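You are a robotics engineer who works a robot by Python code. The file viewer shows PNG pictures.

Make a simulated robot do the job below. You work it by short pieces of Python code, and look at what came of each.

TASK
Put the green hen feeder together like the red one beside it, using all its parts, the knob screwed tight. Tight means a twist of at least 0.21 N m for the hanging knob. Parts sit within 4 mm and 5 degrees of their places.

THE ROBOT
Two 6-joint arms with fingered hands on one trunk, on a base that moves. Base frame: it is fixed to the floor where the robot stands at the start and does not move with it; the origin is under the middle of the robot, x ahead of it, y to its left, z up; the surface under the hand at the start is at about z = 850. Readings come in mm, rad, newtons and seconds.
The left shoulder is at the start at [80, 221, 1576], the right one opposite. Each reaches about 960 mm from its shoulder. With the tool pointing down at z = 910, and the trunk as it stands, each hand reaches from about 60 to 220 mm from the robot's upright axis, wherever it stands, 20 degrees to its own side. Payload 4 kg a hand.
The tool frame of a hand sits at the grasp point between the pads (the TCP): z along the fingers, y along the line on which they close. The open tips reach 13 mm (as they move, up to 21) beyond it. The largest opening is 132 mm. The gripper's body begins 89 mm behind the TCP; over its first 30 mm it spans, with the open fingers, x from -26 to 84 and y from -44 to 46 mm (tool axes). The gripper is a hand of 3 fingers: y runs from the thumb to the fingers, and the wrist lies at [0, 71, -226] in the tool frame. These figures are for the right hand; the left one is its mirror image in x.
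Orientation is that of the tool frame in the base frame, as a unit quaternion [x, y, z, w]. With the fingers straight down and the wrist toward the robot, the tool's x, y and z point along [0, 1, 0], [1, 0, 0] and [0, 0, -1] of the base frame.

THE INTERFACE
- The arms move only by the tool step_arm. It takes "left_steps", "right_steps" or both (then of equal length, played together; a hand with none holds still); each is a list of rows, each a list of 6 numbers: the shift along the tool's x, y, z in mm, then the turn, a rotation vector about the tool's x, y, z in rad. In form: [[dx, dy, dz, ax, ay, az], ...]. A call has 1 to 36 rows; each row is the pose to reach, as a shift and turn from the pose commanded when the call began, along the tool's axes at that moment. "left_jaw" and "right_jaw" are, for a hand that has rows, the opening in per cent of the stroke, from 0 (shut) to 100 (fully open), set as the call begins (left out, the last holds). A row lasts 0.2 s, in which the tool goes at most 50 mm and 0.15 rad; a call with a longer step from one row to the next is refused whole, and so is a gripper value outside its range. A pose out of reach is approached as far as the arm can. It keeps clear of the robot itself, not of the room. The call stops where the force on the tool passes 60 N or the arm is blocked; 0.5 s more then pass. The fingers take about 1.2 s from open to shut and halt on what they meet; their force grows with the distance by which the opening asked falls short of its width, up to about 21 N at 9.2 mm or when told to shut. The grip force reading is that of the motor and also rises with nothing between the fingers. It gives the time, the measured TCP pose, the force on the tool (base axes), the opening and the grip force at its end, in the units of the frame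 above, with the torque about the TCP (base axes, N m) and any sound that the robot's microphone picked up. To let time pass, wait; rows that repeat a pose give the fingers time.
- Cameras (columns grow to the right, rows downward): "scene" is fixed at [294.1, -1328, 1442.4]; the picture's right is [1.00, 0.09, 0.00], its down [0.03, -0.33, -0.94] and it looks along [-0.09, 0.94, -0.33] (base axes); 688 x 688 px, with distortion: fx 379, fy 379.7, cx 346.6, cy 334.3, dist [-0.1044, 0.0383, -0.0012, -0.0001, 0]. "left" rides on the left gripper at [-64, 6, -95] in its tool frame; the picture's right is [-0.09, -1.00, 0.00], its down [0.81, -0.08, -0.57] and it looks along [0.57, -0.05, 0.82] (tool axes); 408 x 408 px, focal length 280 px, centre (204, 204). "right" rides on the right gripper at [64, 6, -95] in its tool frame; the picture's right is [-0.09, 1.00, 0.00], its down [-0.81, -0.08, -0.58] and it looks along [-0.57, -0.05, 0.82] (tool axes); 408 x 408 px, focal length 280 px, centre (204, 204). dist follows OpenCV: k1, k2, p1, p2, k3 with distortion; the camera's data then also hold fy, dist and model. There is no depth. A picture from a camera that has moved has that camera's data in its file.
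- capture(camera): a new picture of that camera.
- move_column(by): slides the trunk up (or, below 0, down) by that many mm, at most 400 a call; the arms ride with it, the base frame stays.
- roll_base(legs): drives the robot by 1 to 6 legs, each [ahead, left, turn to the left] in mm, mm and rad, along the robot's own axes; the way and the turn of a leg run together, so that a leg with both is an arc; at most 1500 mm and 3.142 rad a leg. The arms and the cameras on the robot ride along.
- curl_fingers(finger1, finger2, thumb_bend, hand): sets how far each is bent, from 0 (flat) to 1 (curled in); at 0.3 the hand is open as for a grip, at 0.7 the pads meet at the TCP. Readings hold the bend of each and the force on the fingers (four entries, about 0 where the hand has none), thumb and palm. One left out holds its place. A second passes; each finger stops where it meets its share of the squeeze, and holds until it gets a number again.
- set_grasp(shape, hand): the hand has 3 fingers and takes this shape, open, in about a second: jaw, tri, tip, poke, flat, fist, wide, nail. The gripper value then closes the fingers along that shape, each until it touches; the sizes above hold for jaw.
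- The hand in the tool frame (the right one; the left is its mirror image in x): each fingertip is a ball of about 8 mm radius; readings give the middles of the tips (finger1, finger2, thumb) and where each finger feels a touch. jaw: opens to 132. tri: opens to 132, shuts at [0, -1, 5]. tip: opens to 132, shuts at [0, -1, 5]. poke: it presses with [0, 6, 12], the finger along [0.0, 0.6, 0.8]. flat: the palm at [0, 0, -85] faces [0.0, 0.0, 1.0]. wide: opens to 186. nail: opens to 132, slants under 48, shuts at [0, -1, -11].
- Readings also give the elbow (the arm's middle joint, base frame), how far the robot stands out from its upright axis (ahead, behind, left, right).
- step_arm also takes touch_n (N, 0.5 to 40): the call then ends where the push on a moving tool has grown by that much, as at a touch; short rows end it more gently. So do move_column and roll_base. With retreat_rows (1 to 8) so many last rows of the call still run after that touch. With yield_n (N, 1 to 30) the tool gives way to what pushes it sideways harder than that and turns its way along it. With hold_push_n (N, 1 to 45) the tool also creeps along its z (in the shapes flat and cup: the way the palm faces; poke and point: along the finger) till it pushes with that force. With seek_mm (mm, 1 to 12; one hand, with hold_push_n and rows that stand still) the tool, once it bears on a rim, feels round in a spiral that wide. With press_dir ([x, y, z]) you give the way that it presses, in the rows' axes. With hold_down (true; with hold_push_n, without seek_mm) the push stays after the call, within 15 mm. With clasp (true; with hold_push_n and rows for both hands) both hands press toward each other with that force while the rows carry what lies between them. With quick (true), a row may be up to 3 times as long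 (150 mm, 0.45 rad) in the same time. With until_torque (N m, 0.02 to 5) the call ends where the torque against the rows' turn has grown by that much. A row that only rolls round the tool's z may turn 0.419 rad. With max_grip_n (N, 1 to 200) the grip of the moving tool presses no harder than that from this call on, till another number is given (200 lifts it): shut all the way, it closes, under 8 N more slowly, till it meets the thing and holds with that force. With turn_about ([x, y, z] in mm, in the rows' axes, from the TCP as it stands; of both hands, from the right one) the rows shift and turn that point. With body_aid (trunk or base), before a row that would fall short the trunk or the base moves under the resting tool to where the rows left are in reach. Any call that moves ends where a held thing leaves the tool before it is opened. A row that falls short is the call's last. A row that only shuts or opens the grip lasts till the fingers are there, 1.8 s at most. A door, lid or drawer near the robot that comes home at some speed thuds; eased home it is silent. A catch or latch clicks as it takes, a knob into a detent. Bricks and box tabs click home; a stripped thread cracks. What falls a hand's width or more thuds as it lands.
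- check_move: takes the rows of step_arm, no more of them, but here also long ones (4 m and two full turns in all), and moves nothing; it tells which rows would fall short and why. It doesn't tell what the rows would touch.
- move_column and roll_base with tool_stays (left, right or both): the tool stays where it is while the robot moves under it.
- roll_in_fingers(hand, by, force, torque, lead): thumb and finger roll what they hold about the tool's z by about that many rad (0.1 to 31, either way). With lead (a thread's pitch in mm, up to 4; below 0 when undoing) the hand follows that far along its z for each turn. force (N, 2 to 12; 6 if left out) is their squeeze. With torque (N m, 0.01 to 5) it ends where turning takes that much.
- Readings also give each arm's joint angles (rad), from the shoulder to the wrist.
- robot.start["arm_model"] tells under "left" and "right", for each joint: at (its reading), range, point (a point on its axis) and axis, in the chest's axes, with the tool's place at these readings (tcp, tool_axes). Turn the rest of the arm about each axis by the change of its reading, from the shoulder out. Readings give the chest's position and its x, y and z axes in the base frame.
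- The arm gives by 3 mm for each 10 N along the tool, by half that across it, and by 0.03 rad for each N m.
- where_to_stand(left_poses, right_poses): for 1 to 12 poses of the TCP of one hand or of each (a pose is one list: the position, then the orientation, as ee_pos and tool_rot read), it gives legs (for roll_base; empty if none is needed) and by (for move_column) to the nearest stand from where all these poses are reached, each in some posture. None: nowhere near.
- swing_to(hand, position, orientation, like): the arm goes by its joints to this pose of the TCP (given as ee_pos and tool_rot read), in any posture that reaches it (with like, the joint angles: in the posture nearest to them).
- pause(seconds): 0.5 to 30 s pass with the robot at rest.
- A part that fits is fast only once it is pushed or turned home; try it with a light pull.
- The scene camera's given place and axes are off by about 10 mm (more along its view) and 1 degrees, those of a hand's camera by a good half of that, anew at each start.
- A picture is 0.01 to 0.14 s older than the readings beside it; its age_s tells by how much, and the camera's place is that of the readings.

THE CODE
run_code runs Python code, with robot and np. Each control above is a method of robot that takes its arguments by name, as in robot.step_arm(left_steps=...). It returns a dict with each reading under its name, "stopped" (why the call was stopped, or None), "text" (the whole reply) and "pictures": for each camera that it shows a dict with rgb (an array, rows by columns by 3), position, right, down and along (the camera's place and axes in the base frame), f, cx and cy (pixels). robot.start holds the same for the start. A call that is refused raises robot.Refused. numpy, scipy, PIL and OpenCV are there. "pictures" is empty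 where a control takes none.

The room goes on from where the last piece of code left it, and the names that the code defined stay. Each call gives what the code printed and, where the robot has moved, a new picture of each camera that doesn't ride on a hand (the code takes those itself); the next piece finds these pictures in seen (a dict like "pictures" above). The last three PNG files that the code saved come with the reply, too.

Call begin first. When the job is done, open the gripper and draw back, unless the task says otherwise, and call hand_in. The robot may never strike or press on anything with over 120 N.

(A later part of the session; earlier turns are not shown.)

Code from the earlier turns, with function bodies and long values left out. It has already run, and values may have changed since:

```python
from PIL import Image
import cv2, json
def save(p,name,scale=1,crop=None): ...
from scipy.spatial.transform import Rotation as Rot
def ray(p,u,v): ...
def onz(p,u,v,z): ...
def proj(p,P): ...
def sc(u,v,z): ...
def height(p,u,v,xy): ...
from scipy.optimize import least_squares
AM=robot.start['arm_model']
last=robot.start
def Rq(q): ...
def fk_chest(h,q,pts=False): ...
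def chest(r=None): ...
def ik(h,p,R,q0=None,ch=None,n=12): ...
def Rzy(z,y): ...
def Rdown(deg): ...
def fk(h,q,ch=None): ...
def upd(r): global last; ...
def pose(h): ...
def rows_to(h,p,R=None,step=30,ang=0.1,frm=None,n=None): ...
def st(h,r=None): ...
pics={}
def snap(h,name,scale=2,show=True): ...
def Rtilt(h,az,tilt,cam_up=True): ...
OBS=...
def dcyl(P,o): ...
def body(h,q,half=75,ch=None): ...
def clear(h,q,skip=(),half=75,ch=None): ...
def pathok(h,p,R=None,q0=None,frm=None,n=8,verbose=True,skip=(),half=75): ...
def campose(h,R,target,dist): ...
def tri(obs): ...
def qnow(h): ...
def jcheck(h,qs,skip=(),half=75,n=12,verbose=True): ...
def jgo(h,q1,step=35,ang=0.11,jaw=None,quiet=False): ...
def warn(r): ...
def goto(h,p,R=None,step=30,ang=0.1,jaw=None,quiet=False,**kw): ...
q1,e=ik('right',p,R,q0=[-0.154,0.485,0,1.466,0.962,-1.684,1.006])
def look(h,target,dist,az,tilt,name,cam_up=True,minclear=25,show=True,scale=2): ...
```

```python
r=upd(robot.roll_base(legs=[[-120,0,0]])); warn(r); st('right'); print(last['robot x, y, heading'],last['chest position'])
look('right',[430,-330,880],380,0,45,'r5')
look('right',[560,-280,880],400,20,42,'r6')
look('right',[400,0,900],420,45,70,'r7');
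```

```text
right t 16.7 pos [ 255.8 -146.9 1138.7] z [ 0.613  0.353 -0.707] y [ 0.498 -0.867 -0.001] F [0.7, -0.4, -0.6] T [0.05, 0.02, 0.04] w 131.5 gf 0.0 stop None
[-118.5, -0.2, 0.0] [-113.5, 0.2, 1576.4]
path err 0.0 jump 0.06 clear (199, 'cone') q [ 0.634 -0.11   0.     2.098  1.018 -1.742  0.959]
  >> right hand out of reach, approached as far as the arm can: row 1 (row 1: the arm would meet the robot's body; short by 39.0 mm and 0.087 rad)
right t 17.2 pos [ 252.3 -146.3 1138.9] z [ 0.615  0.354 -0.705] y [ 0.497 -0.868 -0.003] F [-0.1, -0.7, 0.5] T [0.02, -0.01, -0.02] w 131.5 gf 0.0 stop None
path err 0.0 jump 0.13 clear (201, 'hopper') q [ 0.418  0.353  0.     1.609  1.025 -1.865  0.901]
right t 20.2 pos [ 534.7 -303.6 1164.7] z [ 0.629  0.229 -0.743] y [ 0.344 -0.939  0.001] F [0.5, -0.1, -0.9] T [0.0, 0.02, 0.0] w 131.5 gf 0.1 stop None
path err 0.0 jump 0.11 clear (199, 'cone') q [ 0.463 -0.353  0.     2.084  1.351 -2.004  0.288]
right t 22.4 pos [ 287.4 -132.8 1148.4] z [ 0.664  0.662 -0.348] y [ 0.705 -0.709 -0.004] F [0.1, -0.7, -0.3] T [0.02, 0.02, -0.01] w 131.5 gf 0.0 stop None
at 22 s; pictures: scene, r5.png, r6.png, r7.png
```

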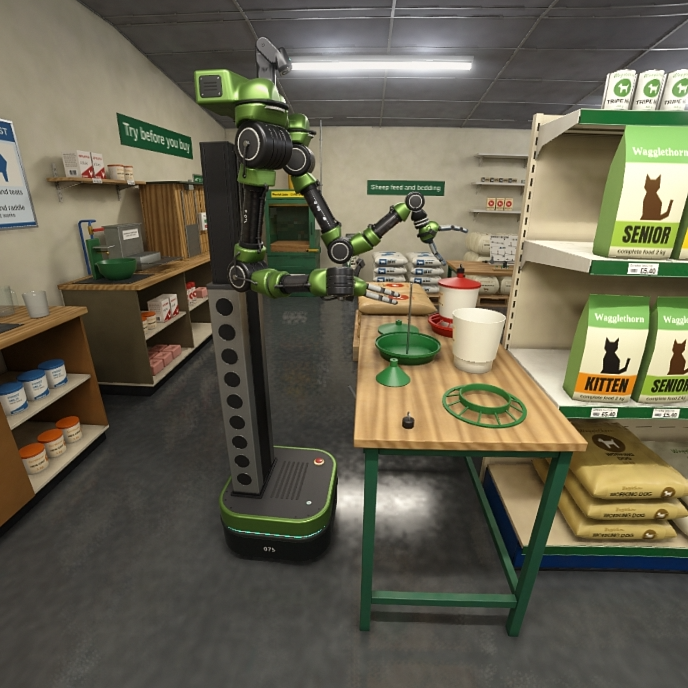

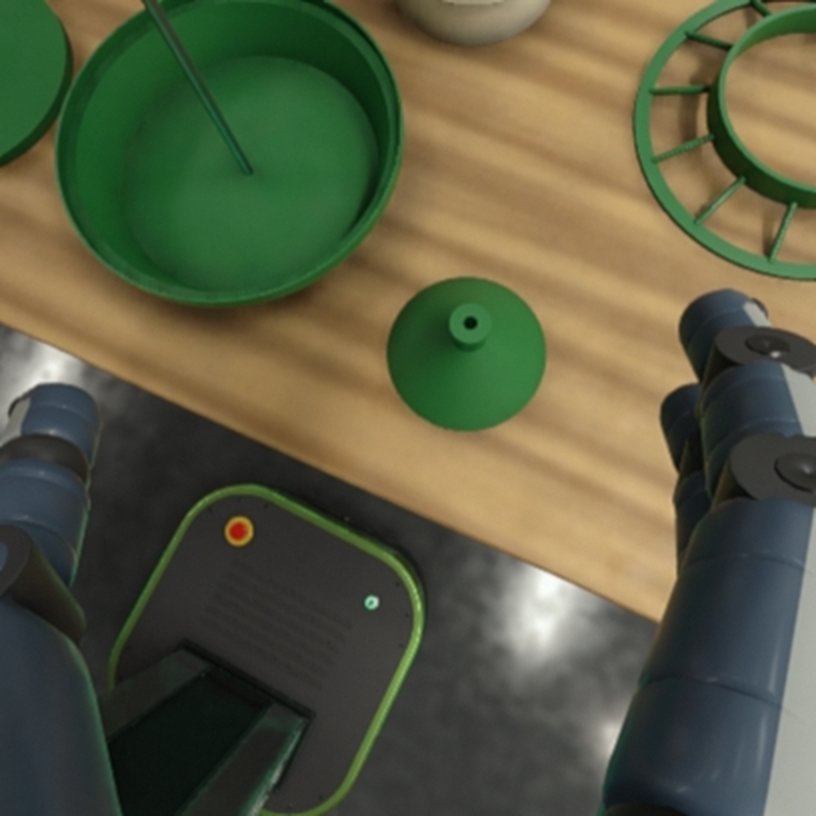

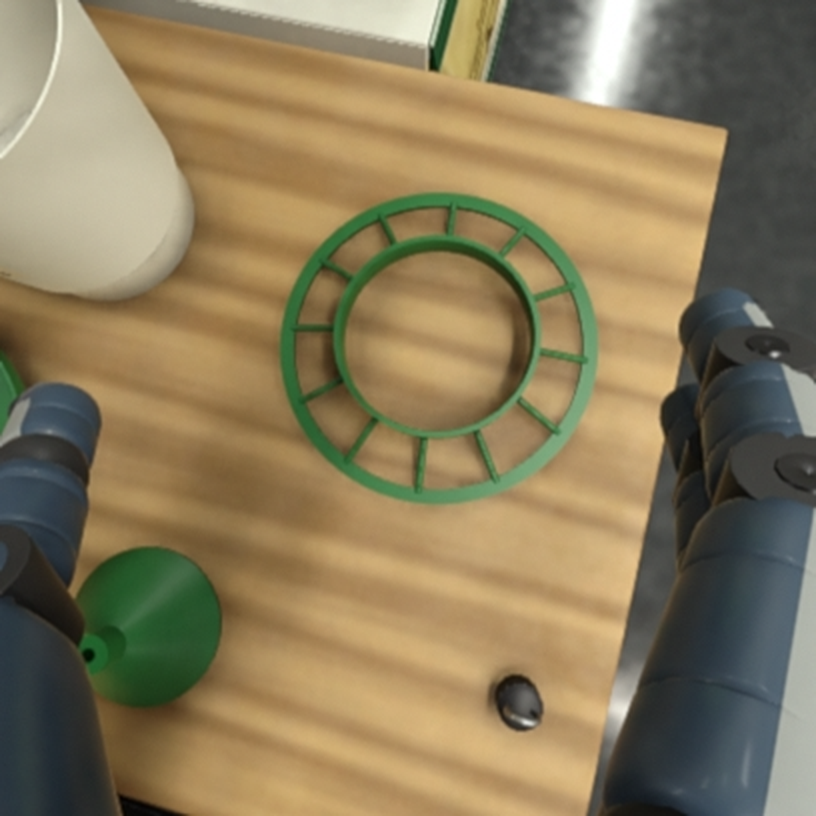

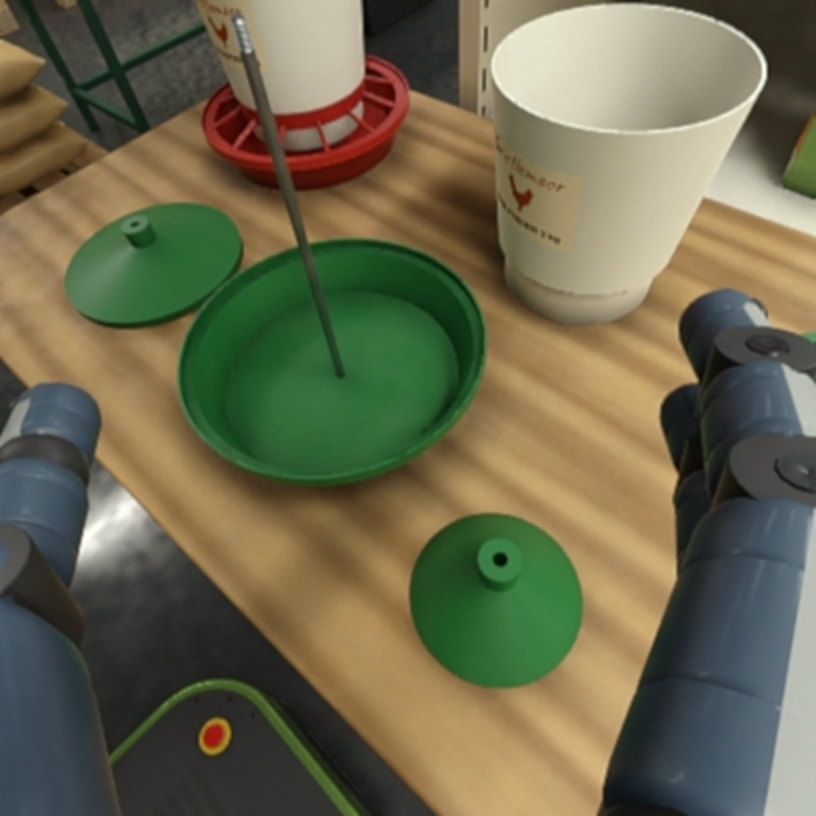

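```python
from scipy.ndimage import map_coordinates, gaussian_filter
CAL={'right':np.zeros(6),'left':np.zeros(6)}
def cam(p,cal=None,off=None):
    if 'h' not in p: return p
    c=CAL[p['h']] if cal is None else cal
    M=np.stack([p['right'],p['down'],p['along']],1); U,_,Vt=np.linalg.svd(M); M=U@Vt
    pos=np.array(p['position'])+M@c[:3]; M=M@Rot.from_rotvec(c[3:]).as_matrix()
    if off is not None: pos=pos+np.array([off[0],off[1],0])
    return dict(position=pos,right=M[:,0],down=M[:,1],along=M[:,2],f=p['f'],cx=p['cx'],cy=p['cy'],rgb=p['rgb'])
def px(U,V,s=2): return ((U+0.5)/s-0.5,(V+0.5)/s-0.5)
PT={'conehole':{'r3':(564,755),'r4':(390,497),'r5':(470,323),'r6':(88,655),'r7':(500,559)},
    'rodbase':{'r2':(160,597),'r3':(408,466),'r4':(182,297),'r5':(249,171),'r7':(341,375)},
    'rodtop':{'r3':(365,386),'r7':(238,17)},'lidhole':{'r3':(172,257),'r7':(135,225)}}
for k,o in PT.items(): print(k,tri([(cam(pics[n]),*px(*uv)) for n,uv in o.items()]))
def circ(c,n=90,a=None):
    a=np.linspace(0,2*np.pi,n,endpoint=False) if a is None else a
    return np.stack([c[0]+c[3]*np.cos(a),c[1]+c[3]*np.sin(a),c[2]+0*a],1)
def circ_from(p,pts,z):
    P=np.array([onz(cam(p),*px(*uv),z) for uv in pts]); A=np.c_[2*P[:,:2],np.ones(len(P))]
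    s=np.linalg.lstsq(A,(P[:,:2]**2).sum(1),rcond=None)[0]; return np.array([s[0],s[1],z,np.sqrt(s[2]+s[0]**2+s[1]**2)])
def multi_circ(obs,z0):
    n0=list(obs)[0]; c0=circ_from(pics[n0],obs[n0],z0)
    def res(c): return np.concatenate([[np.hypot(*(onz(cam(pics[n]),*px(*uv),c[2])[:2]-c[:2]))-c[3] for uv in pts] for n,pts in obs.items()])
    o=least_squares(res,c0); return o.x,np.abs(o.fun).max()
CI={}
CI['conebase']=multi_circ({'r4':[(400,417),(481,497),(400,582),(318,498)],'r7':[(410,598),(497,687),(582,600),(495,514)],'r6':[(155,547),(222,625),(146,706)]},850)
CI['panrim']=multi_circ({'r3':[(410,308),(568,470),(408,629),(247,468)],'r7':[(178,378),(320,484),(487,345),(345,239)]},900)
CI['lid']=multi_circ({'r3':[(207,188),(98,292),(186,374),(293,270)],'r7':[(66,283),(185,203),(243,248),(120,323)]},860)
CI['hoprim']=multi_circ({'r2':[(400,224),(582,408),(397,591),(214,408)],'r7':[(491,65),(625,4),(767,72),(632,132)]},1050)
CI['grille']=multi_circ({'r6':[(442,193),(598,350),(438,504),(281,347)],'r4':[(745,110),(580,262),(640,385)],'r5':[(634,125),(700,243),(800,279)]},853)
CI['collar']=multi_circ({'r6':[(440,236),(541,338),(436,437),(334,337)],'r4':[(755,143),(661,245),(682,190)]},890)
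for k,v in CI.items(): print(k,v)
```

```text
conehole (array([ 342.775, -127.498,  913.721]), [3.1, 0.7, 2.6, 2.6, 1.9])
rodbase (array([404.49 ,  94.499, 849.183]), [1.0, 3.2, 1.3, 3.3, 2.6])
rodtop (array([ 402.355,   90.139, 1134.496]), [0.7, 0.7])
lidhole (array([378.343, 361.967, 906.709]), [0.1, 0.1])
conebase (array([ 343.653, -125.274,  837.597,   59.91 ]), np.float64(1.1195422611871635))
panrim (array([401.992,  94.298, 897.801, 128.188]), np.float64(2.6796439285243423))
lid (array([379.888, 362.894, 863.05 ,  94.928]), np.float64(0.601075755130978))
hoprim (array([ 642.546,    5.318, 1043.717,   91.363]), np.float64(0.9920347281480701))
grille (array([ 617.619, -284.341,  842.836,  125.823]), np.float64(2.8770218047265104))
collar (array([ 617.031, -284.162,  875.672,   75.306]), np.float64(3.4955234400002837))
at 22 s; pictures: none, as the robot has not moved
```

```python
FM=np.zeros((408,408),np.uint8)
cv2.fillPoly(FM,[np.array([(0,385),(60,372),(110,400),(108,480),(90,600),(130,816),(0,816)])//2,np.array([(816,320),(740,280),(670,300),(670,385),(650,410),(668,560),(595,800),(595,816),(816,816)])//2],1)
def edges(p,c,n=120,w=2.5,mask=None,cal=None,off=None,arc=None,thr=6):
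    cp=cam(p,cal,off); a=np.linspace(0,2*np.pi,n,endpoint=False) if arc is None else np.radians(np.linspace(arc[0],arc[1],n))
    P3=circ(c,a=a); uv=proj(cp,P3); tg=proj(cp,circ(c,a=a+0.01))-uv; tg/=np.linalg.norm(tg,axis=1)[:,None]; nr=np.c_[tg[:,1],-tg[:,0]]
    im=gaussian_filter(p['rgb'].astype(float),(0.5,0.5,0)); H,W=im.shape[:2]; s=np.arange(-w-0.5,w+0.51,0.1); out=[]
    front=(P3-cp['position'])@cp['along']>20
    for (u,v),nn,fr in zip(uv,nr,front):
        if not(fr and 4<u<W-5 and 4<v<H-5): continue
        if mask is not None and mask[int(v),int(u)]: continue
        pr=np.stack([map_coordinates(im[:,:,k],[v+s*nn[1],u+s*nn[0]],order=1) for k in range(3)],1)
        g=np.linalg.norm(pr[10:]-pr[:-10],axis=1); g=gaussian_filter(g,2); i=g.argmax()
        if i<2 or i>len(g)-3 or g[i]<thr: continue
        out.append(np.array([u,v])+s[i+5]*nn)
    return np.array(out).reshape(-1,2)
def cres(cp,c,E):
    d=((E[:,0:1]-cp['cx'])*cp['right']+(E[:,1:2]-cp['cy'])*cp['down'])/cp['f']+cp['along']
    P=cp['position']+d*((c[2]-cp['position'][2])/d[:,2:3]); a=np.arctan2(P[:,1]-c[1],P[:,0]-c[0])
    uv=proj(cp,circ(c,a=a)); tg=proj(cp,circ(c,a=a+0.01))-uv; tg/=np.linalg.norm(tg,axis=1)[:,None]
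    return (E-uv)[:,0]*tg[:,1]-(E-uv)[:,1]*tg[:,0]
def overlay(name,circles,out,scale=2,pts=None,crop=None):
    p=pics[name]; im=cv2.resize(np.ascontiguousarray(p['rgb']),None,fx=scale,fy=scale,interpolation=cv2.INTER_CUBIC)
    for c in circles:
        for u,v in proj(cam(p),circ(c,60)):
            if abs(u)<2000 and abs(v)<2000: cv2.circle(im,(int(round((u+.5)*scale-.5)),int(round((v+.5)*scale-.5))),1,(255,0,255),-1)
    if pts is not None:
        for u,v in proj(cam(p),pts): cv2.drawMarker(im,(int(round((u+.5)*scale-.5)),int(round((v+.5)*scale-.5))),(255,255,0),cv2.MARKER_CROSS,9,1)
    I=Image.fromarray(im)
    if crop: I=I.crop([int(x*scale) for x in crop])
    I.save(out)
use={'conebase':['r3','r4','r5','r6','r7'],'panrim':['r2','r3','r4','r5','r7'],'grille':['r2','r4','r5','r6'],'hoprim':['r2','r3','r7'],'lid':['r3','r7']}
old=['r2','r3','r4']
MAN={'conebase':{'r4':[(400,417),(481,497),(400,582),(318,498)],'r7':[(410,598),(497,687),(582,600),(495,514)],'r6':[(155,547),(222,625),(146,706)],'r5':[(387,352),(467,277),(546,352),(467,431)],'r3':[(471,712),(541,640),(555,803)]},
'panrim':{'r3':[(410,308),(568,470),(408,629),(247,468)],'r7':[(178,378),(320,484),(487,345),(345,239)],'r5':[(56,155),(403,128),(215,306)],'r4':[(170,107),(335,270),(140,456)],'r2':[(130,439),(298,610),(130,792)]},
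'lid':{'r3':[(207,188),(98,292),(186,374),(293,270)],'r7':[(66,283),(185,203),(243,248),(120,323)]},
'hoprim':{'r2':[(400,224),(582,408),(397,591),(214,408)],'r7':[(491,65),(625,4),(767,72),(632,132)],'r3':[(800,99),(639,225)]},
'grille':{'r6':[(442,193),(598,350),(438,504),(281,347)],'r4':[(745,110),(580,262),(640,385)],'r5':[(634,125),(700,243),(800,279)],'r2':[(528,665),(665,514)]}}
cn=list(use); pn=list(PT)
x0=np.r_[np.zeros(8),np.concatenate([CI[k][0] for k in cn]),np.concatenate([tri([(cam(pics[n]),*px(*uv)) for n,uv in PT[k].items()])[0] for k in pn])]
E={(k,n):np.array([px(*uv) for uv in v]) for k in cn for n,v in MAN[k].items()}
def res(x):
    cs={n:cam(pics[n],x[:6],x[6:8] if n in old else None) for n in ['r2','r3','r4','r5','r6','r7']}; r=[x[:3]/5,x[3:6]/0.01,x[6:8]/3]
    for (k,n),e in E.items():
        if len(e): i=8+4*cn.index(k); r.append(cres(cs[n],x[i:i+4],e)/0.5*min(1,np.sqrt(8/len(e))))
    for j,k in enumerate(pn):
        i=8+4*len(cn)+3*j
        for n,uv in PT[k].items(): r.append((proj(cs[n],x[i:i+3])[0]-px(*uv))/0.5)
    return np.concatenate(r)
x=x0
for it in range(3):
    o=least_squares(res,x,loss='soft_l1',x_scale='jac'); x=o.x
    print(it,'rms',np.sqrt(np.mean(o.fun**2)),x[:8])
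    E={(k,n):edges(pics[n],x[8+4*cn.index(k):12+4*cn.index(k)],n=60,w=1.8,mask=FM,cal=x[:6],off=x[6:8] if n in old else None) for k in cn for n in use[k]}
for j,k in enumerate(cn): print(k,x[8+4*j:12+4*j])
for j,k in enumerate(pn): i=8+4*len(cn)+3*j; print(k,x[i:i+3])
print(np.sqrt(np.diag(np.linalg.inv(o.jac.T@o.jac)))[:12])
CAL['right']=x[:6].copy(); G={k:x[8+4*j:12+4*j] for j,k in enumerate(cn)}
overlay('r7',G.values(),'o1.png')
```

```text
0 rms 0.8072083184373195 [ 5.695  0.061 -8.479 -0.007  0.007 -0.008 -0.534 -0.146]
1 rms 0.4974063254276974 [ 5.592 -2.317 -9.918 -0.011  0.012 -0.008 -0.549 -0.1  ]
2 rms 0.5033915813995983 [ 5.318 -2.273 -8.923 -0.011  0.011 -0.008 -0.312  0.059]
conebase [ 344.733 -139.097  852.226   59.633]
panrim [406.647  83.715 897.957 128.511]
grille [ 618.3   -294.05   852.054  125.774]
hoprim [ 646.453   -3.346 1048.346   92.178]
lid [381.581 355.244 859.803  95.758]
conehole [ 344.857 -139.136  922.571]
rodbase [406.111  83.22  852.531]
rodtop [ 406.516   84.965 1136.564]
lidhole [381.582 357.759 900.534]
[1.267 1.339 1.182 0.002 0.002 0.001 0.28  0.301 1.004 1.172 1.242 0.151]
at 22 s; pictures: o1.png
```

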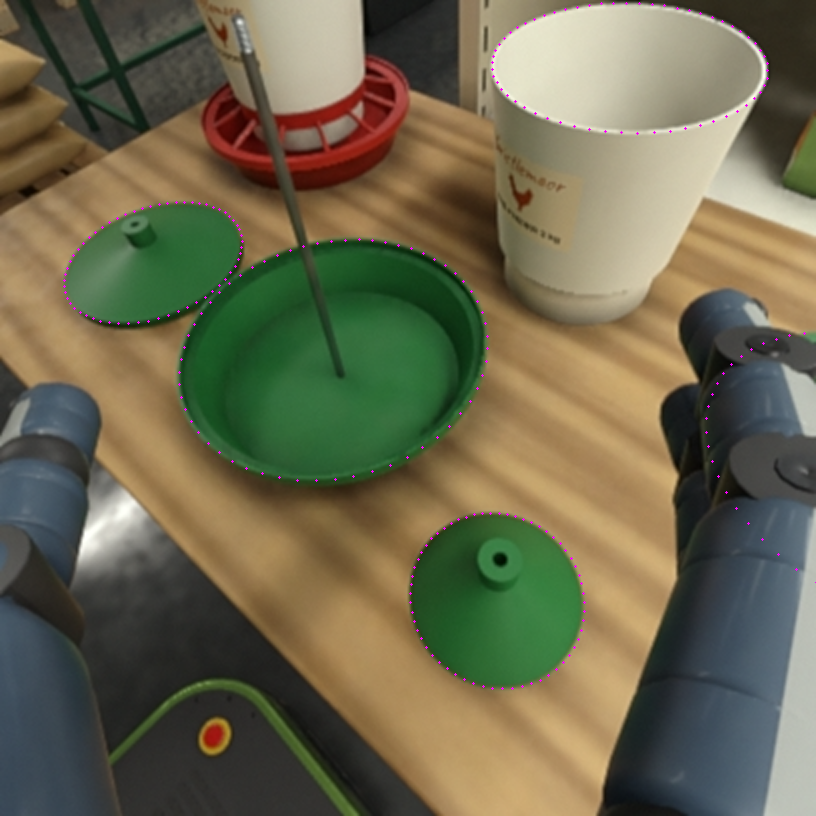

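```python
def zoom(name,box,s):
    p=pics[name]; return Image.fromarray(p['rgb']).crop(box).resize(((box[2]-box[0])*s,(box[3]-box[1])*s),Image.BICUBIC)
def sheet(ims,out):
    W=sum(i.width for i in ims); H=max(i.height for i in ims); I=Image.new('RGB',(W,H)); x=0
    for i in ims: I.paste(i,(x,0)); x+=i.width
    I.save(out)
sheet([zoom('r7',(95,0,215,100),6),zoom('r3',(110,0,255,100),6)],'z1.png')
sheet([zoom('r7',(220,250,280,310),8),zoom('r7',(40,90,100,150),8),zoom('r7',(100,0,140,60),8)],'z2.png')
def hgt(name,U,V,xy,s=2): return height(cam(pics[name]),*px(U,V,s),xy)
print('stem r',circ_from(pics['r4'],[(390,475),(412,497),(390,519),(368,497)],922.6))
print('lid boss',circ_from(pics['r7'],[(121,227),(150,223),(135,216),(136,234)],900.5))
MAN['collar']={'r6':[(440,236),(541,338),(436,437),(334,337)],'r4':[(755,143),(661,245),(682,190)]}
print(multi_circ(MAN['collar'],885))
print('red rim',multi_circ({'r7':[(202,122),(409,95),(300,173),(370,57)],'r3':[(232,65),(498,50),(365,165)],'r2':[(183,135),(20,288)]},900))
print('hopper base',circ_from(pics['r7'],[(507,280),(580,323),(648,290)],851),circ_from(pics['r2'],[(337,430),(415,354),(492,430),(415,508)],851))
ft=np.array(last['right_fingertips']); p,R=pose('right'); overlay('r7',[],'o1.png',pts=p+ft@R.T)
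```

```text
stem r [ 344.999 -138.48   922.6     13.105]
lid boss [382.469 357.218 900.5    15.221]
(array([ 616.967, -294.115,  885.975,   75.397]), np.float64(2.4619890693445825))
red rim (array([655.799, 407.174, 886.722, 133.647]), np.float64(8.596434819058317))
hopper base [648.472  -3.031 851.     69.901] [646.539  -5.048 851.     65.684]
at 22 s; pictures: z1.png, z2.png, o1.png
```

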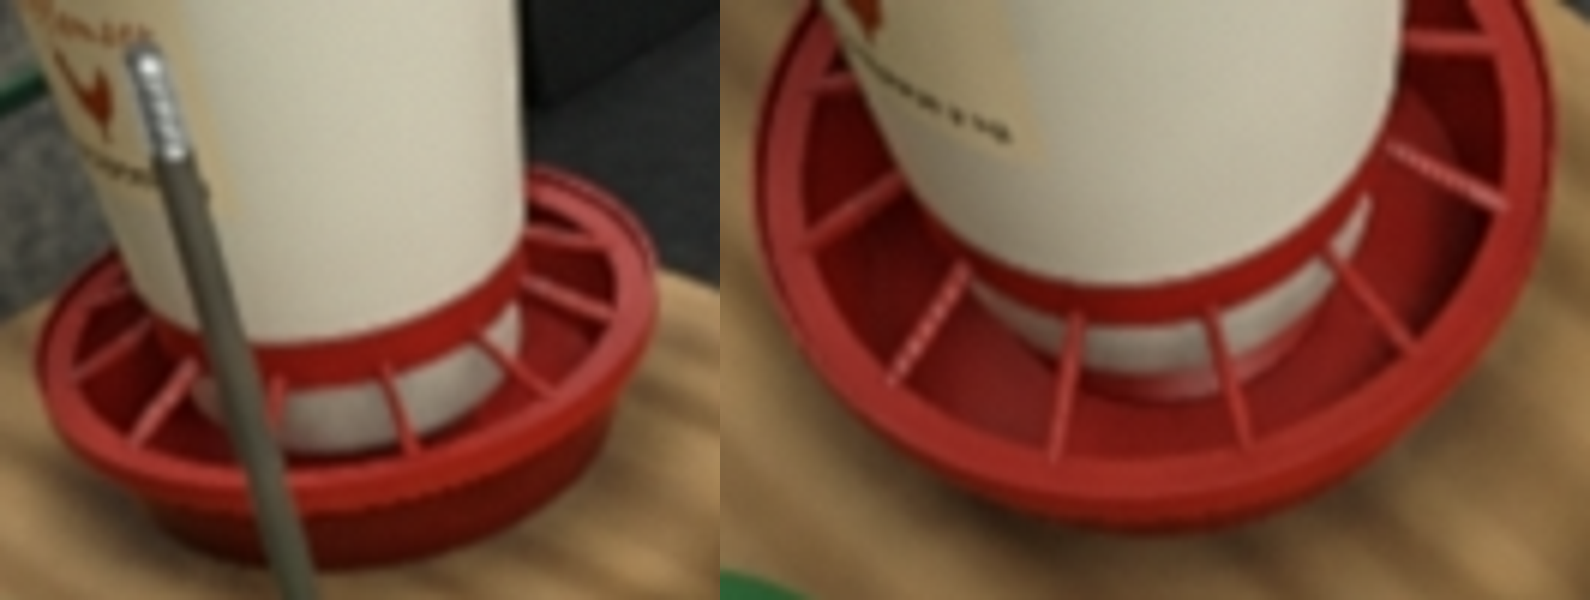

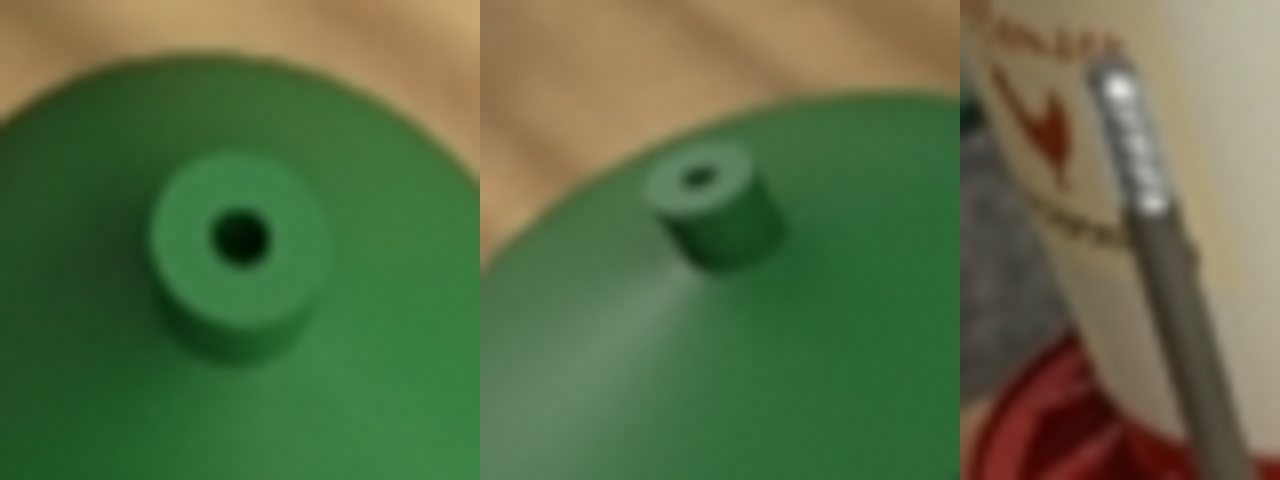

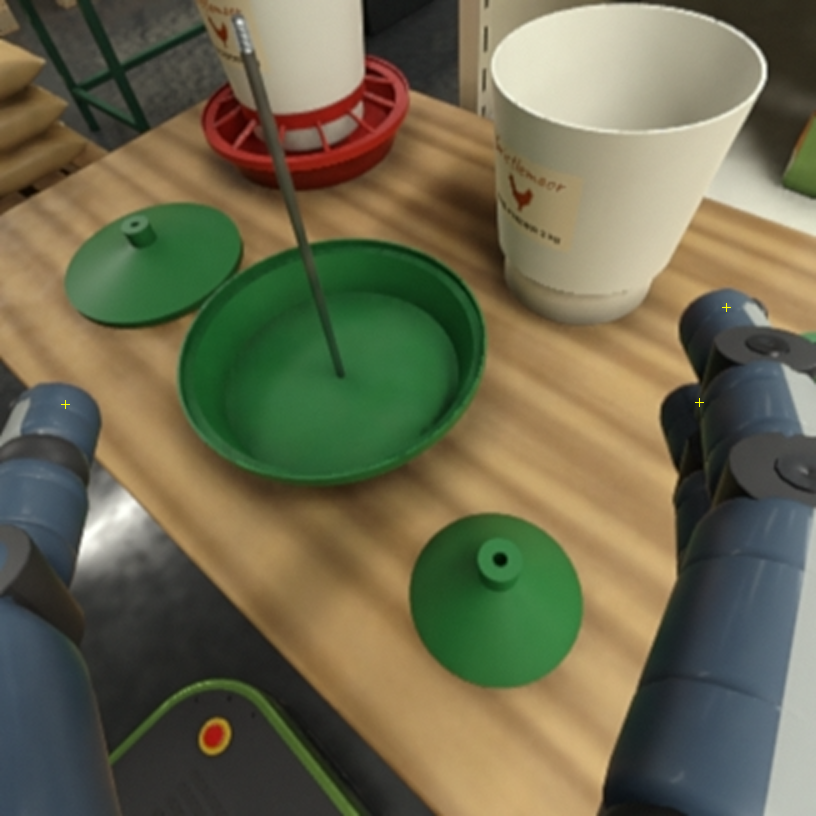

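```python
P=onz(cam(pics['r7']),220+232/8-0.5,250+328/8-0.5,922.6); print(P, height(cam(pics['r7']),220+230/8-0.5,250+365/8-0.5,P[:2]))
P=onz(cam(pics['r7']),40+(700-480)/8-.5,90+218/8-.5,900.5); print(P,height(cam(pics['r7']),40+(730-480)/8-.5,90+272/8-.5,P[:2]))
def jaw(h,val,n=1,**kw):
    r=upd(robot.step_arm(**{h+'_steps':[[0]*6]*n,h+'_jaw':val},**kw)); warn(r)
    print(h,'w',r[h+'_gripper_width'],'gf',r[h+'_grip_force'],'tips',r[h+'_fingertips'],'ff',r[h+'_finger forces'],'bend',r[h+'_bend']); return r
ims=[]
for sh in ['jaw','tip','tri']:
    upd(robot.set_grasp(shape=sh,hand='right'))
    jaw('right',20,n=3); snap('right','t_'+sh,show=False)
    ft=np.array(last['right_fingertips']); p,R=pose('right'); overlay('t_'+sh,[],'tmp.png',pts=p+ft@R.T,scale=1.5); ims.append(Image.open('tmp.png').copy())
import os; os.remove('tmp.png')
sheet(ims,'z1.png')
```

```text
[ 332.543 -145.22   922.6  ] [ 332.867 -145.852  904.617]
[373.855 345.064 900.5  ] [373.456 345.161 883.556]
  >> left_mean force: [0.12, -0.17, -0.08]
  >> right_mean force: [0.13, -0.12, 0.05]
right w 25.4 gf 0.1 tips [[12.0, 20.2, 4.7], [-11.4, 21.4, 5.7], [-0.4, -21.9, 3.5]] ff [0.0, 0.1, 0.0, 0.0, 0.1, 0.0] bend [0.62, 0.62, 0.63]
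  >> left_mean force: [-0.06, -0.18, -0.02]
  >> right_mean force: [0.2, -0.01, 0.02]
right w 27.5 gf 0.1 tips [[12.3, 21.1, 4.7], [-12.5, 20.9, 5.5], [-0.1, -21.8, 3.1]] ff [0.0, 0.0, 0.1, 0.0, 0.0, 0.0] bend [0.62, 0.62, 0.62]
  >> left_mean force: [-0.05, -0.02, -0.04]
  >> right_mean force: [0.02, -0.06, 0.01]
right w 25.0 gf 0.0 tips [[11.9, 21.7, 4.6], [-12.1, 21.4, 5.2], [-0.3, -21.6, 4.1]] ff [0.1, 0.1, 0.0, 0.1, 0.0, 0.0] bend [0.62, 0.62, 0.62]
at 33 s; pictures: scene, z1.png
```

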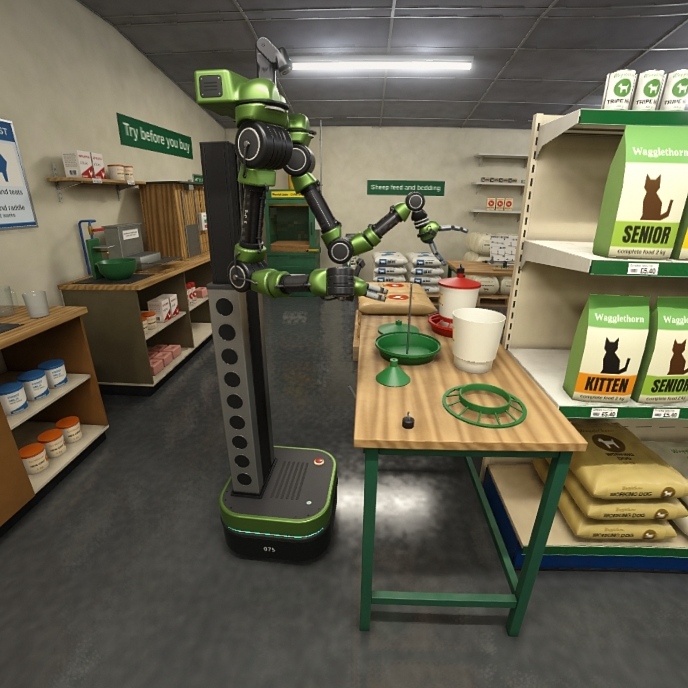

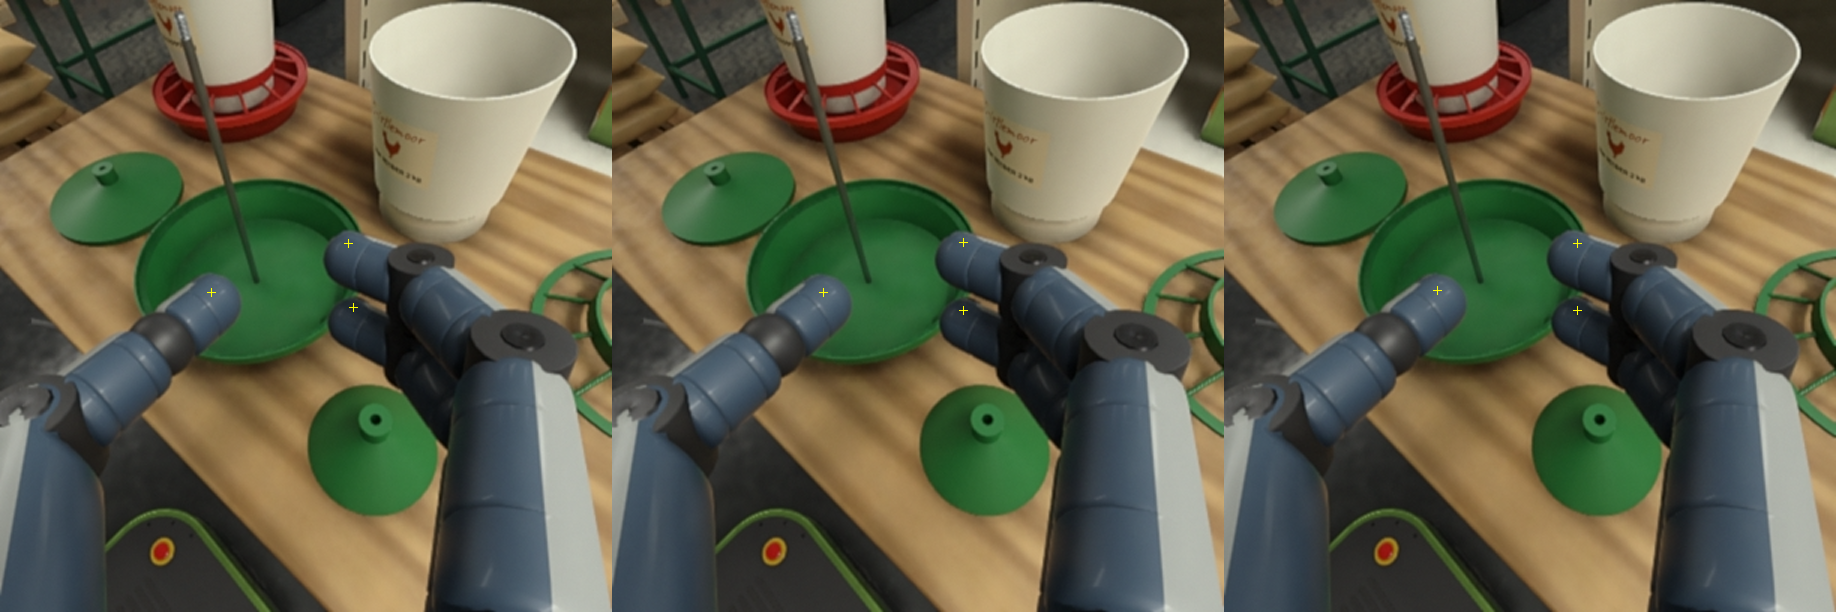

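```python
for n,p in pics.items():
    if 'h' in p:
        M=np.stack([p['right'],p['down'],p['along']],1)
        print(n,p['tR'].T@(p['position']-p['tp']),(p['tR'].T@M[:,2]),p['tR'].T@M[:,0])
sheet([zoom('t_tri',(100,140,280,260),6)],'z1.png')
sheet([zoom('r7',(0,170,70,250),6),zoom('r7',(320,130,400,240),6)],'z2.png')
```

```text
r1 [ 61.708   5.58  -94.584] [-0.573 -0.052  0.818] [-0.09   0.996  0.   ]
l1 [-64.679   5.35  -96.301] [ 0.571 -0.052  0.819] [-0.091 -0.996  0.   ]
r2 [ 62.161   7.321 -96.273] [-0.575 -0.054  0.816] [-0.091  0.996  0.002]
r3 [ 61.757   6.95  -96.111] [-0.572 -0.055  0.819] [-0.094  0.996  0.001]
r4 [ 62.674   7.271 -95.85 ] [-0.575 -0.054  0.817] [-0.094  0.996  0.   ]
r5 [ 62.872   7.111 -96.659] [-0.573 -0.051  0.818] [-0.093  0.996 -0.003]
r6 [ 63.081   6.007 -96.466] [-0.573 -0.052  0.818] [-0.092  0.996 -0.001]
r7 [ 62.264   4.464 -97.246] [-0.571 -0.052  0.819] [-0.092  0.996 -0.001]
t_jaw [ 61.765   6.366 -97.506] [-0.571 -0.054  0.819] [-0.093  0.996  0.   ]
t_tip [ 61.765   6.366 -97.506] [-0.571 -0.054  0.819] [-0.093  0.996  0.   ]
t_tri [ 61.765   6.366 -97.506] [-0.571 -0.054  0.819] [-0.093  0.996  0.   ]
at 33 s; pictures: z1.png, z2.png
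```

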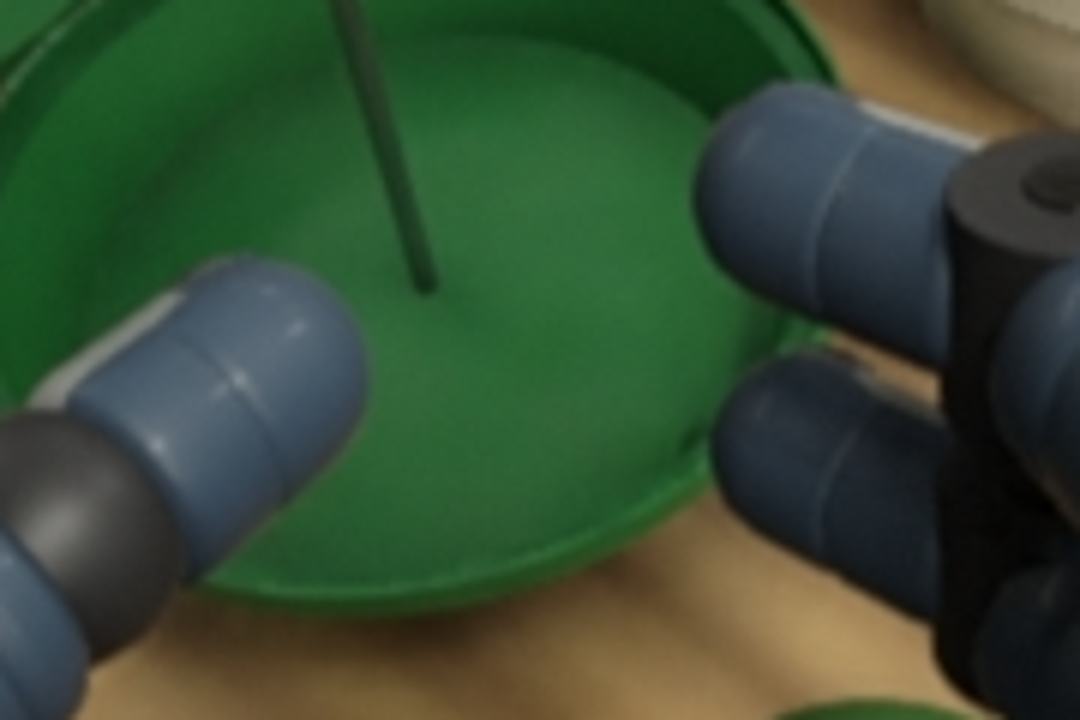

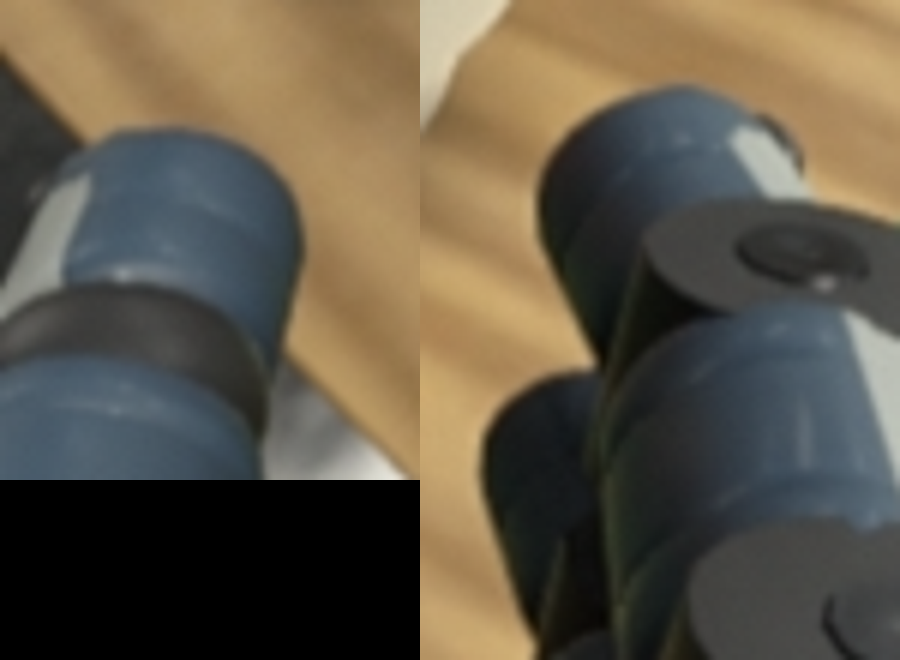

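```python
upd(robot.set_grasp(shape='jaw',hand='right'))
OBS.update({'rod':(406.5,84,4,850,1138),'pan':(406.5,84,130,850,901),'hopper':(646.5,-3,94,850,1050),'red':(655,405,132,850,935),'red2':(655,405,98,850,1100),'redk':(655,405,20,850,1175),
     'cone':(345,-139,61,850,923),'lid':(381.6,356,97,850,901),'grille':(618,-294,126,850,887),'knob':(381,-425,18,850,895)})
look('right',[380,-60,890],300,-20,60,'r8')
look('right',[400,-330,870],270,-10,50,'r9');
```

```text
path err 0.0 jump 0.9 clear (76, 'rod') q [-0.933 -0.417  0.     1.967 -0.887 -0.622  2.924]
  >> right hand out of reach, approached as far as the arm can: row 2 (row 2: the arm would meet the robot's body; short by 11.0 mm and 0.087 rad)
right t 35.4 pos [ 289.  -123.3 1138.2] z [ 0.742  0.566 -0.359] y [ 0.603 -0.798 -0.013] F [0.4, -0.2, -0.1] T [-0.01, 0.0, -0.04] w 131.5 gf 0.1 stop None
path err 0.0 jump 0.08 clear (100, 'cone') q [ 0.605 -0.316  0.     1.878  1.035 -1.3    0.644]
right t 38.3 pos [ 359.8 -333.8 1023.9] z [ 0.758 -0.131 -0.64 ] y [-0.171 -0.985 -0.001] F [-0.3, 0.2, 0.3] T [-0.02, -0.01, -0.01] w 131.5 gf 0.0 stop None
at 38 s; pictures: scene, r8.png, r9.png
```

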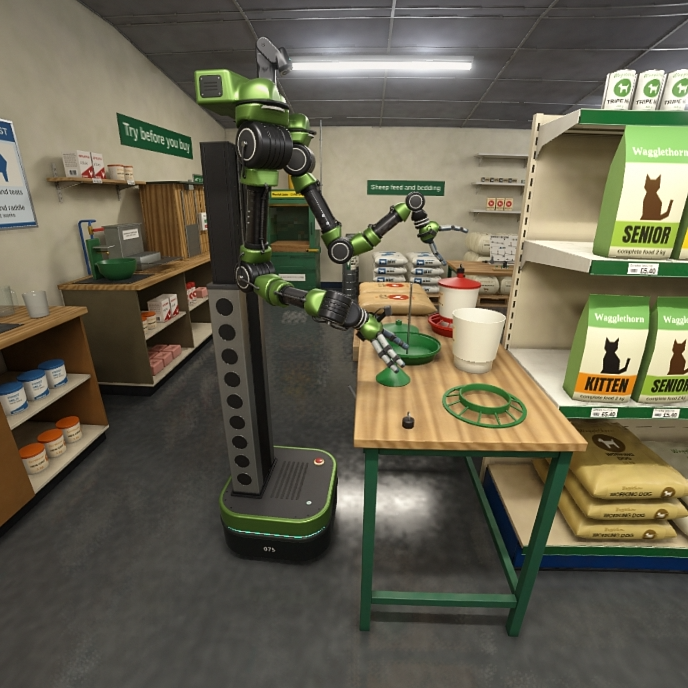

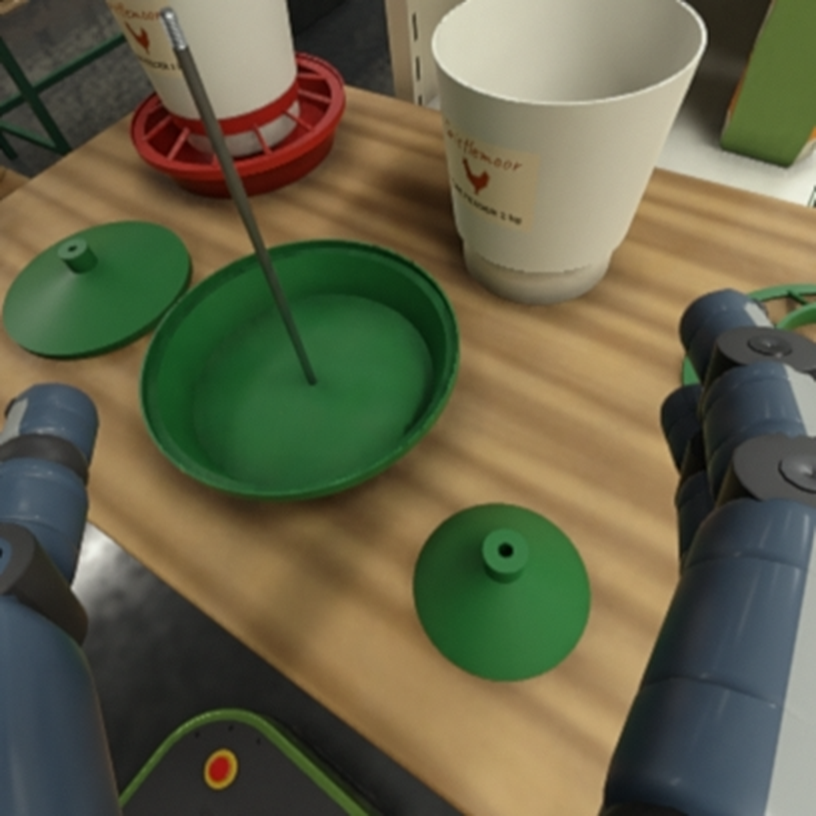

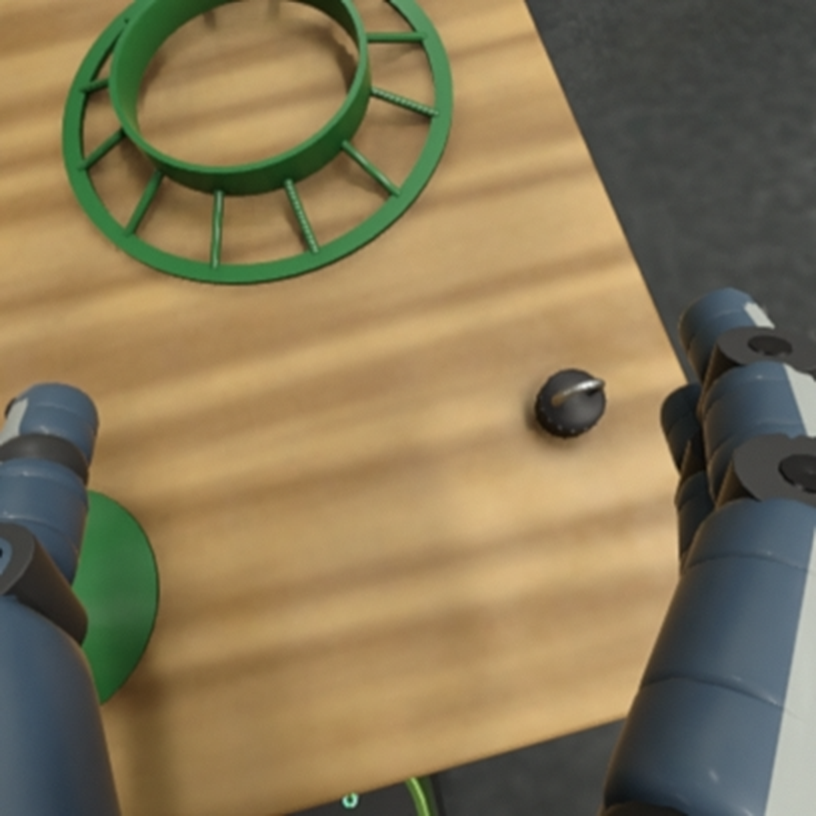

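```python
PT['conehole']['r8']=(506,550); PT['rodbase']['r8']=(312,382); PT['rodtop']['r8']=(167,12); PT['lidhole']['r8']=(72,249)
use={'conebase':['r3','r4','r5','r6','r7','r8','r9'],'panrim':['r2','r3','r4','r5','r7','r8'],'grille':['r2','r4','r5','r6','r9'],'hoprim':['r2','r3','r7','r8'],'lid':['r3','r7','r8']}
names=['r2','r3','r4','r5','r6','r7','r8','r9']
TIPS=[([-0.3,-21.6,4.0],(141.2,202.0)),([12,21.5,5],(234.8,172.8)),([-12,21.5,5],(235.3,214.5)),([0,-75.1,4],(28.7,212.0)),([12,73.9,5],(360.8,165.3)),([-12,73.9,5],(349.2,209.2))]
def toolcam(h,cal=None):
    ps=[p for p in pics.values() if p.get('h')==h]
    d={k:np.mean([p['tR'].T@np.array(p[k]) for p in ps],0) for k in ['right','down','along']}
    d['position']=np.mean([p['tR'].T@(p['position']-p['tp']) for p in ps],0)
    d.update(f=ps[0]['f'],cx=204,cy=204,h=h,rgb=None); return cam(d,cal)
res0=None
def res(x,wt=1.5):
    cs={n:cam(pics[n],x[:6],x[6:8] if n in old else None) for n in names}; r=[x[:3]/5,x[3:6]/0.01,x[6:8]/3]
    for (k,n),e in E.items():
        if len(e): i=8+4*cn.index(k); r.append(cres(cs[n],x[i:i+4],e)/0.5*min(1,np.sqrt(8/len(e))))
    for j,k in enumerate(pn):
        i=8+4*len(cn)+3*j
        for n,uv in PT[k].items(): r.append((proj(cs[n],x[i:i+3])[0]-px(*uv))/0.5)
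    tc=toolcam('right',x[:6])
    r.append((proj(tc,[t[0] for t in TIPS])-np.array([t[1] for t in TIPS])).ravel()/wt)
    return np.concatenate(r)
for wt in [100,1.5]:
  for it in range(2):
    E={(k,n):edges(pics[n],x[8+4*cn.index(k):12+4*cn.index(k)],n=50,w=1.8,mask=FM,cal=x[:6],off=x[6:8] if n in old else None) for k in cn for n in use[k]}
    o=least_squares(res,x,loss='soft_l1',x_scale='jac',args=(wt,)); x=o.x
  print(wt,'rms',np.sqrt(np.mean(o.fun**2)),x[:8],'tips',o.fun[-12:]*wt)
  for j,k in enumerate(cn): print(k,x[8+4*j:12+4*j])
  for j,k in enumerate(pn): i=8+4*len(cn)+3*j; print(k,x[i:i+3])
```

```text
100 rms 0.5467834506179814 [  9.03   -5.679 -11.54   -0.012   0.009  -0.007  -0.363  -0.858] tips [ -6.297   0.492  -8.814  -1.169  -7.544   0.201  -4.765  -2.309 -12.784  -2.643 -12.123  -1.775]
conebase [ 348.148 -140.79   854.786   59.718]
panrim [409.469  82.42  902.137 127.929]
grille [ 621.217 -295.463  854.741  125.626]
hoprim [ 650.418   -5.017 1051.153   92.21 ]
lid [384.789 354.535 863.025  95.722]
conehole [ 348.365 -140.988  925.51 ]
rodbase [409.571  81.837 855.328]
rodtop [ 410.615   83.499 1139.834]
lidhole [384.984 356.321 904.415]
1.5 rms 0.5945404817316248 [  5.896  -5.749 -10.819  -0.011   0.012  -0.009  -0.078  -0.702] tips [-0.773  0.934 -2.256 -0.718 -1.801  0.852 -0.225 -2.01  -5.611 -1.978 -5.876 -0.974]
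conebase [ 348.167 -138.819  854.122   59.804]
panrim [409.018  84.594 901.982 127.735]
grille [ 621.581 -293.104  854.932  125.562]
hoprim [ 649.7     -2.621 1051.363   92.155]
lid [384.379 356.693 862.132  95.595]
conehole [ 348.176 -138.908  924.492]
rodbase [409.346  83.791 854.73 ]
rodtop [ 409.332   85.686 1139.66 ]
lidhole [384.31  357.833 903.99 ]
at 38 s; pictures: none, as the robot has not moved
```

```python
CAL['right']=x[:6].copy()
def margin(h,q):
    m=AM[h]; return min(min(q[i]-m['range'][i][0],m['range'][i][1]-q[i]) for i in [0,1,3,4,5,6])
for az in [30,50,70,90,110]:
    R=Rtilt('right',az,27,False); q=np.array([-0.6,0,0,1.5,-0.7,-1.0,-1.5]); out=[]
    for p in [(347,-139,915),(347,-139,1225),(408,84,1225),(408,84,1100),(408,84,918)]:
        q,e=ik('right',np.array(p,float),R,q0=q); out.append((q.round(2).tolist(),round(e,3),round(margin('right',q),2)))
    print(az); [print('   ',o) for o in out]
```

```text
30
    ([-0.34, -0.25, 0.0, 1.68, -0.75, -0.99, -1.3], np.float64(0.0), np.float64(0.88))
    ([-0.34, -0.05, 0.0, 2.46, -0.62, -1.77, -1.91], np.float64(0.0), np.float64(0.11))
    ([-0.78, 0.35, 0.0, 1.92, -0.84, -1.88, -1.58], np.float64(0.0), np.float64(0.13))
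    ([-0.78, 0.21, 0.0, 1.72, -0.79, -1.65, -1.33], np.float64(0.0), np.float64(0.36))
    ([-0.78, 0.22, 0.0, 1.17, -0.84, -1.27, -0.93], np.float64(0.0), np.float64(0.73))
50
    ([-0.19, -0.27, 0.0, 1.7, -0.45, -0.7, -1.85], np.float64(0.0), np.float64(0.87))
    ([-0.19, -0.07, 0.0, 2.48, -0.28, -1.63, -2.22], np.float64(0.0), np.float64(0.09))
    ([-0.7, 0.29, 0.0, 2.01, -0.61, -1.69, -1.84], np.float64(0.0), np.float64(0.32))
    ([-0.7, 0.15, 0.0, 1.8, -0.62, -1.4, -1.64], np.float64(0.0), np.float64(0.6))
    ([-0.7, 0.15, 0.0, 1.27, -0.76, -0.99, -1.28], np.float64(0.0), np.float64(1.02))
70
    ([-0.04, -0.24, 0.0, 1.67, 0.14, -0.62, -2.66], np.float64(0.0), np.float64(0.34))
    ([-0.04, -0.03, 0.0, 2.44, 0.08, -1.59, -2.54], np.float64(0.0), np.float64(0.13))
    ([-0.6, 0.27, 0.0, 2.04, -0.32, -1.55, -2.14], np.float64(0.0), np.float64(0.46))
    ([-0.6, 0.12, 0.0, 1.83, -0.35, -1.21, -2.03], np.float64(0.0), np.float64(0.73))
    ([-0.6, 0.12, 0.0, 1.3, -0.5, -0.72, -1.76], np.float64(0.0), np.float64(1.24))
90
    ([-0.04, -0.17, 0.0, 1.64, 0.31, -0.76, -3.0], np.float64(0.133), np.float64(0.0))
    ([0.06, 0.04, 0.0, 2.35, 0.4, -1.65, -2.84], np.float64(0.0), np.float64(0.16))
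    ([-0.5, 0.3, 0.0, 2.0, -0.0, -1.48, -2.47], np.float64(0.0), np.float64(0.53))
    ([-0.5, 0.15, 0.0, 1.8, -0.0, -1.13, -2.47], np.float64(0.0), np.float64(0.53))
    ([-0.5, 0.15, 0.0, 1.26, -0.0, -0.6, -2.47], np.float64(0.0), np.float64(0.53))
110
    ([-0.15, -0.13, 0.0, 1.64, 0.2, -0.87, -3.0], np.float64(0.395), np.float64(0.0))
    ([0.09, 0.15, 0.0, 2.24, 0.62, -1.79, -3.0], np.float64(0.089), np.float64(0.0))
    ([-0.42, 0.36, 0.0, 1.91, 0.31, -1.5, -2.79], np.float64(0.0), np.float64(0.21))
    ([-0.42, 0.22, 0.0, 1.71, 0.33, -1.18, -2.9], np.float64(0.0), np.float64(0.1))
    ([-0.46, 0.22, 0.0, 1.19, 0.35, -0.68, -3.0], np.float64(0.074), np.float64(0.0))
at 38 s; pictures: none, as the robot has not moved
```

```python
Rc=Rtilt('right',55,27,False)
pc=np.array([347,-139,915.]); pre=pc-Rc[:,2]*110
q1,e=ik('right',pre,Rc,q0=[-0.19,-0.27,0,1.7,-0.45,-0.7,-1.85]); print(q1,e)
qm=np.array([0.1,-0.05,0,2.1,0.3,-1.3,-0.6]); print(fk('right',qm)[0])
print(jcheck('right',[q1]), jcheck('right',[qm,q1]))
for t in np.linspace(0,1,6): print(fk('right',qnow('right')+(qm-qnow('right'))*t)[0],fk('right',qm+(q1-qm)*t)[0])
```

```text
[ 0.006 -0.385  0.     2.07  -0.103 -0.874 -2.332] 8.978758222101528e-13
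[ 503.813 -170.704 1234.912]
jclear (68, 'cone')
jclear (74, 'cone')
(68, 'cone') (74, 'cone')
[ 360.15  -334.544 1020.888] [ 503.813 -170.704 1234.912]
[ 403.471 -326.834 1062.895] [ 474.824 -150.996 1196.011]
[ 442.428 -302.95  1109.209] [ 439.731 -139.306 1149.91 ]
[ 473.093 -265.671 1155.355] [ 400.2   -139.354 1100.503]
[ 493.504 -219.758 1197.876] [ 358.693 -153.078 1053.008]
[ 503.813 -170.704 1234.912] [ 318.356 -179.908 1013.011]
at 38 s; pictures: none, as the robot has not moved
```

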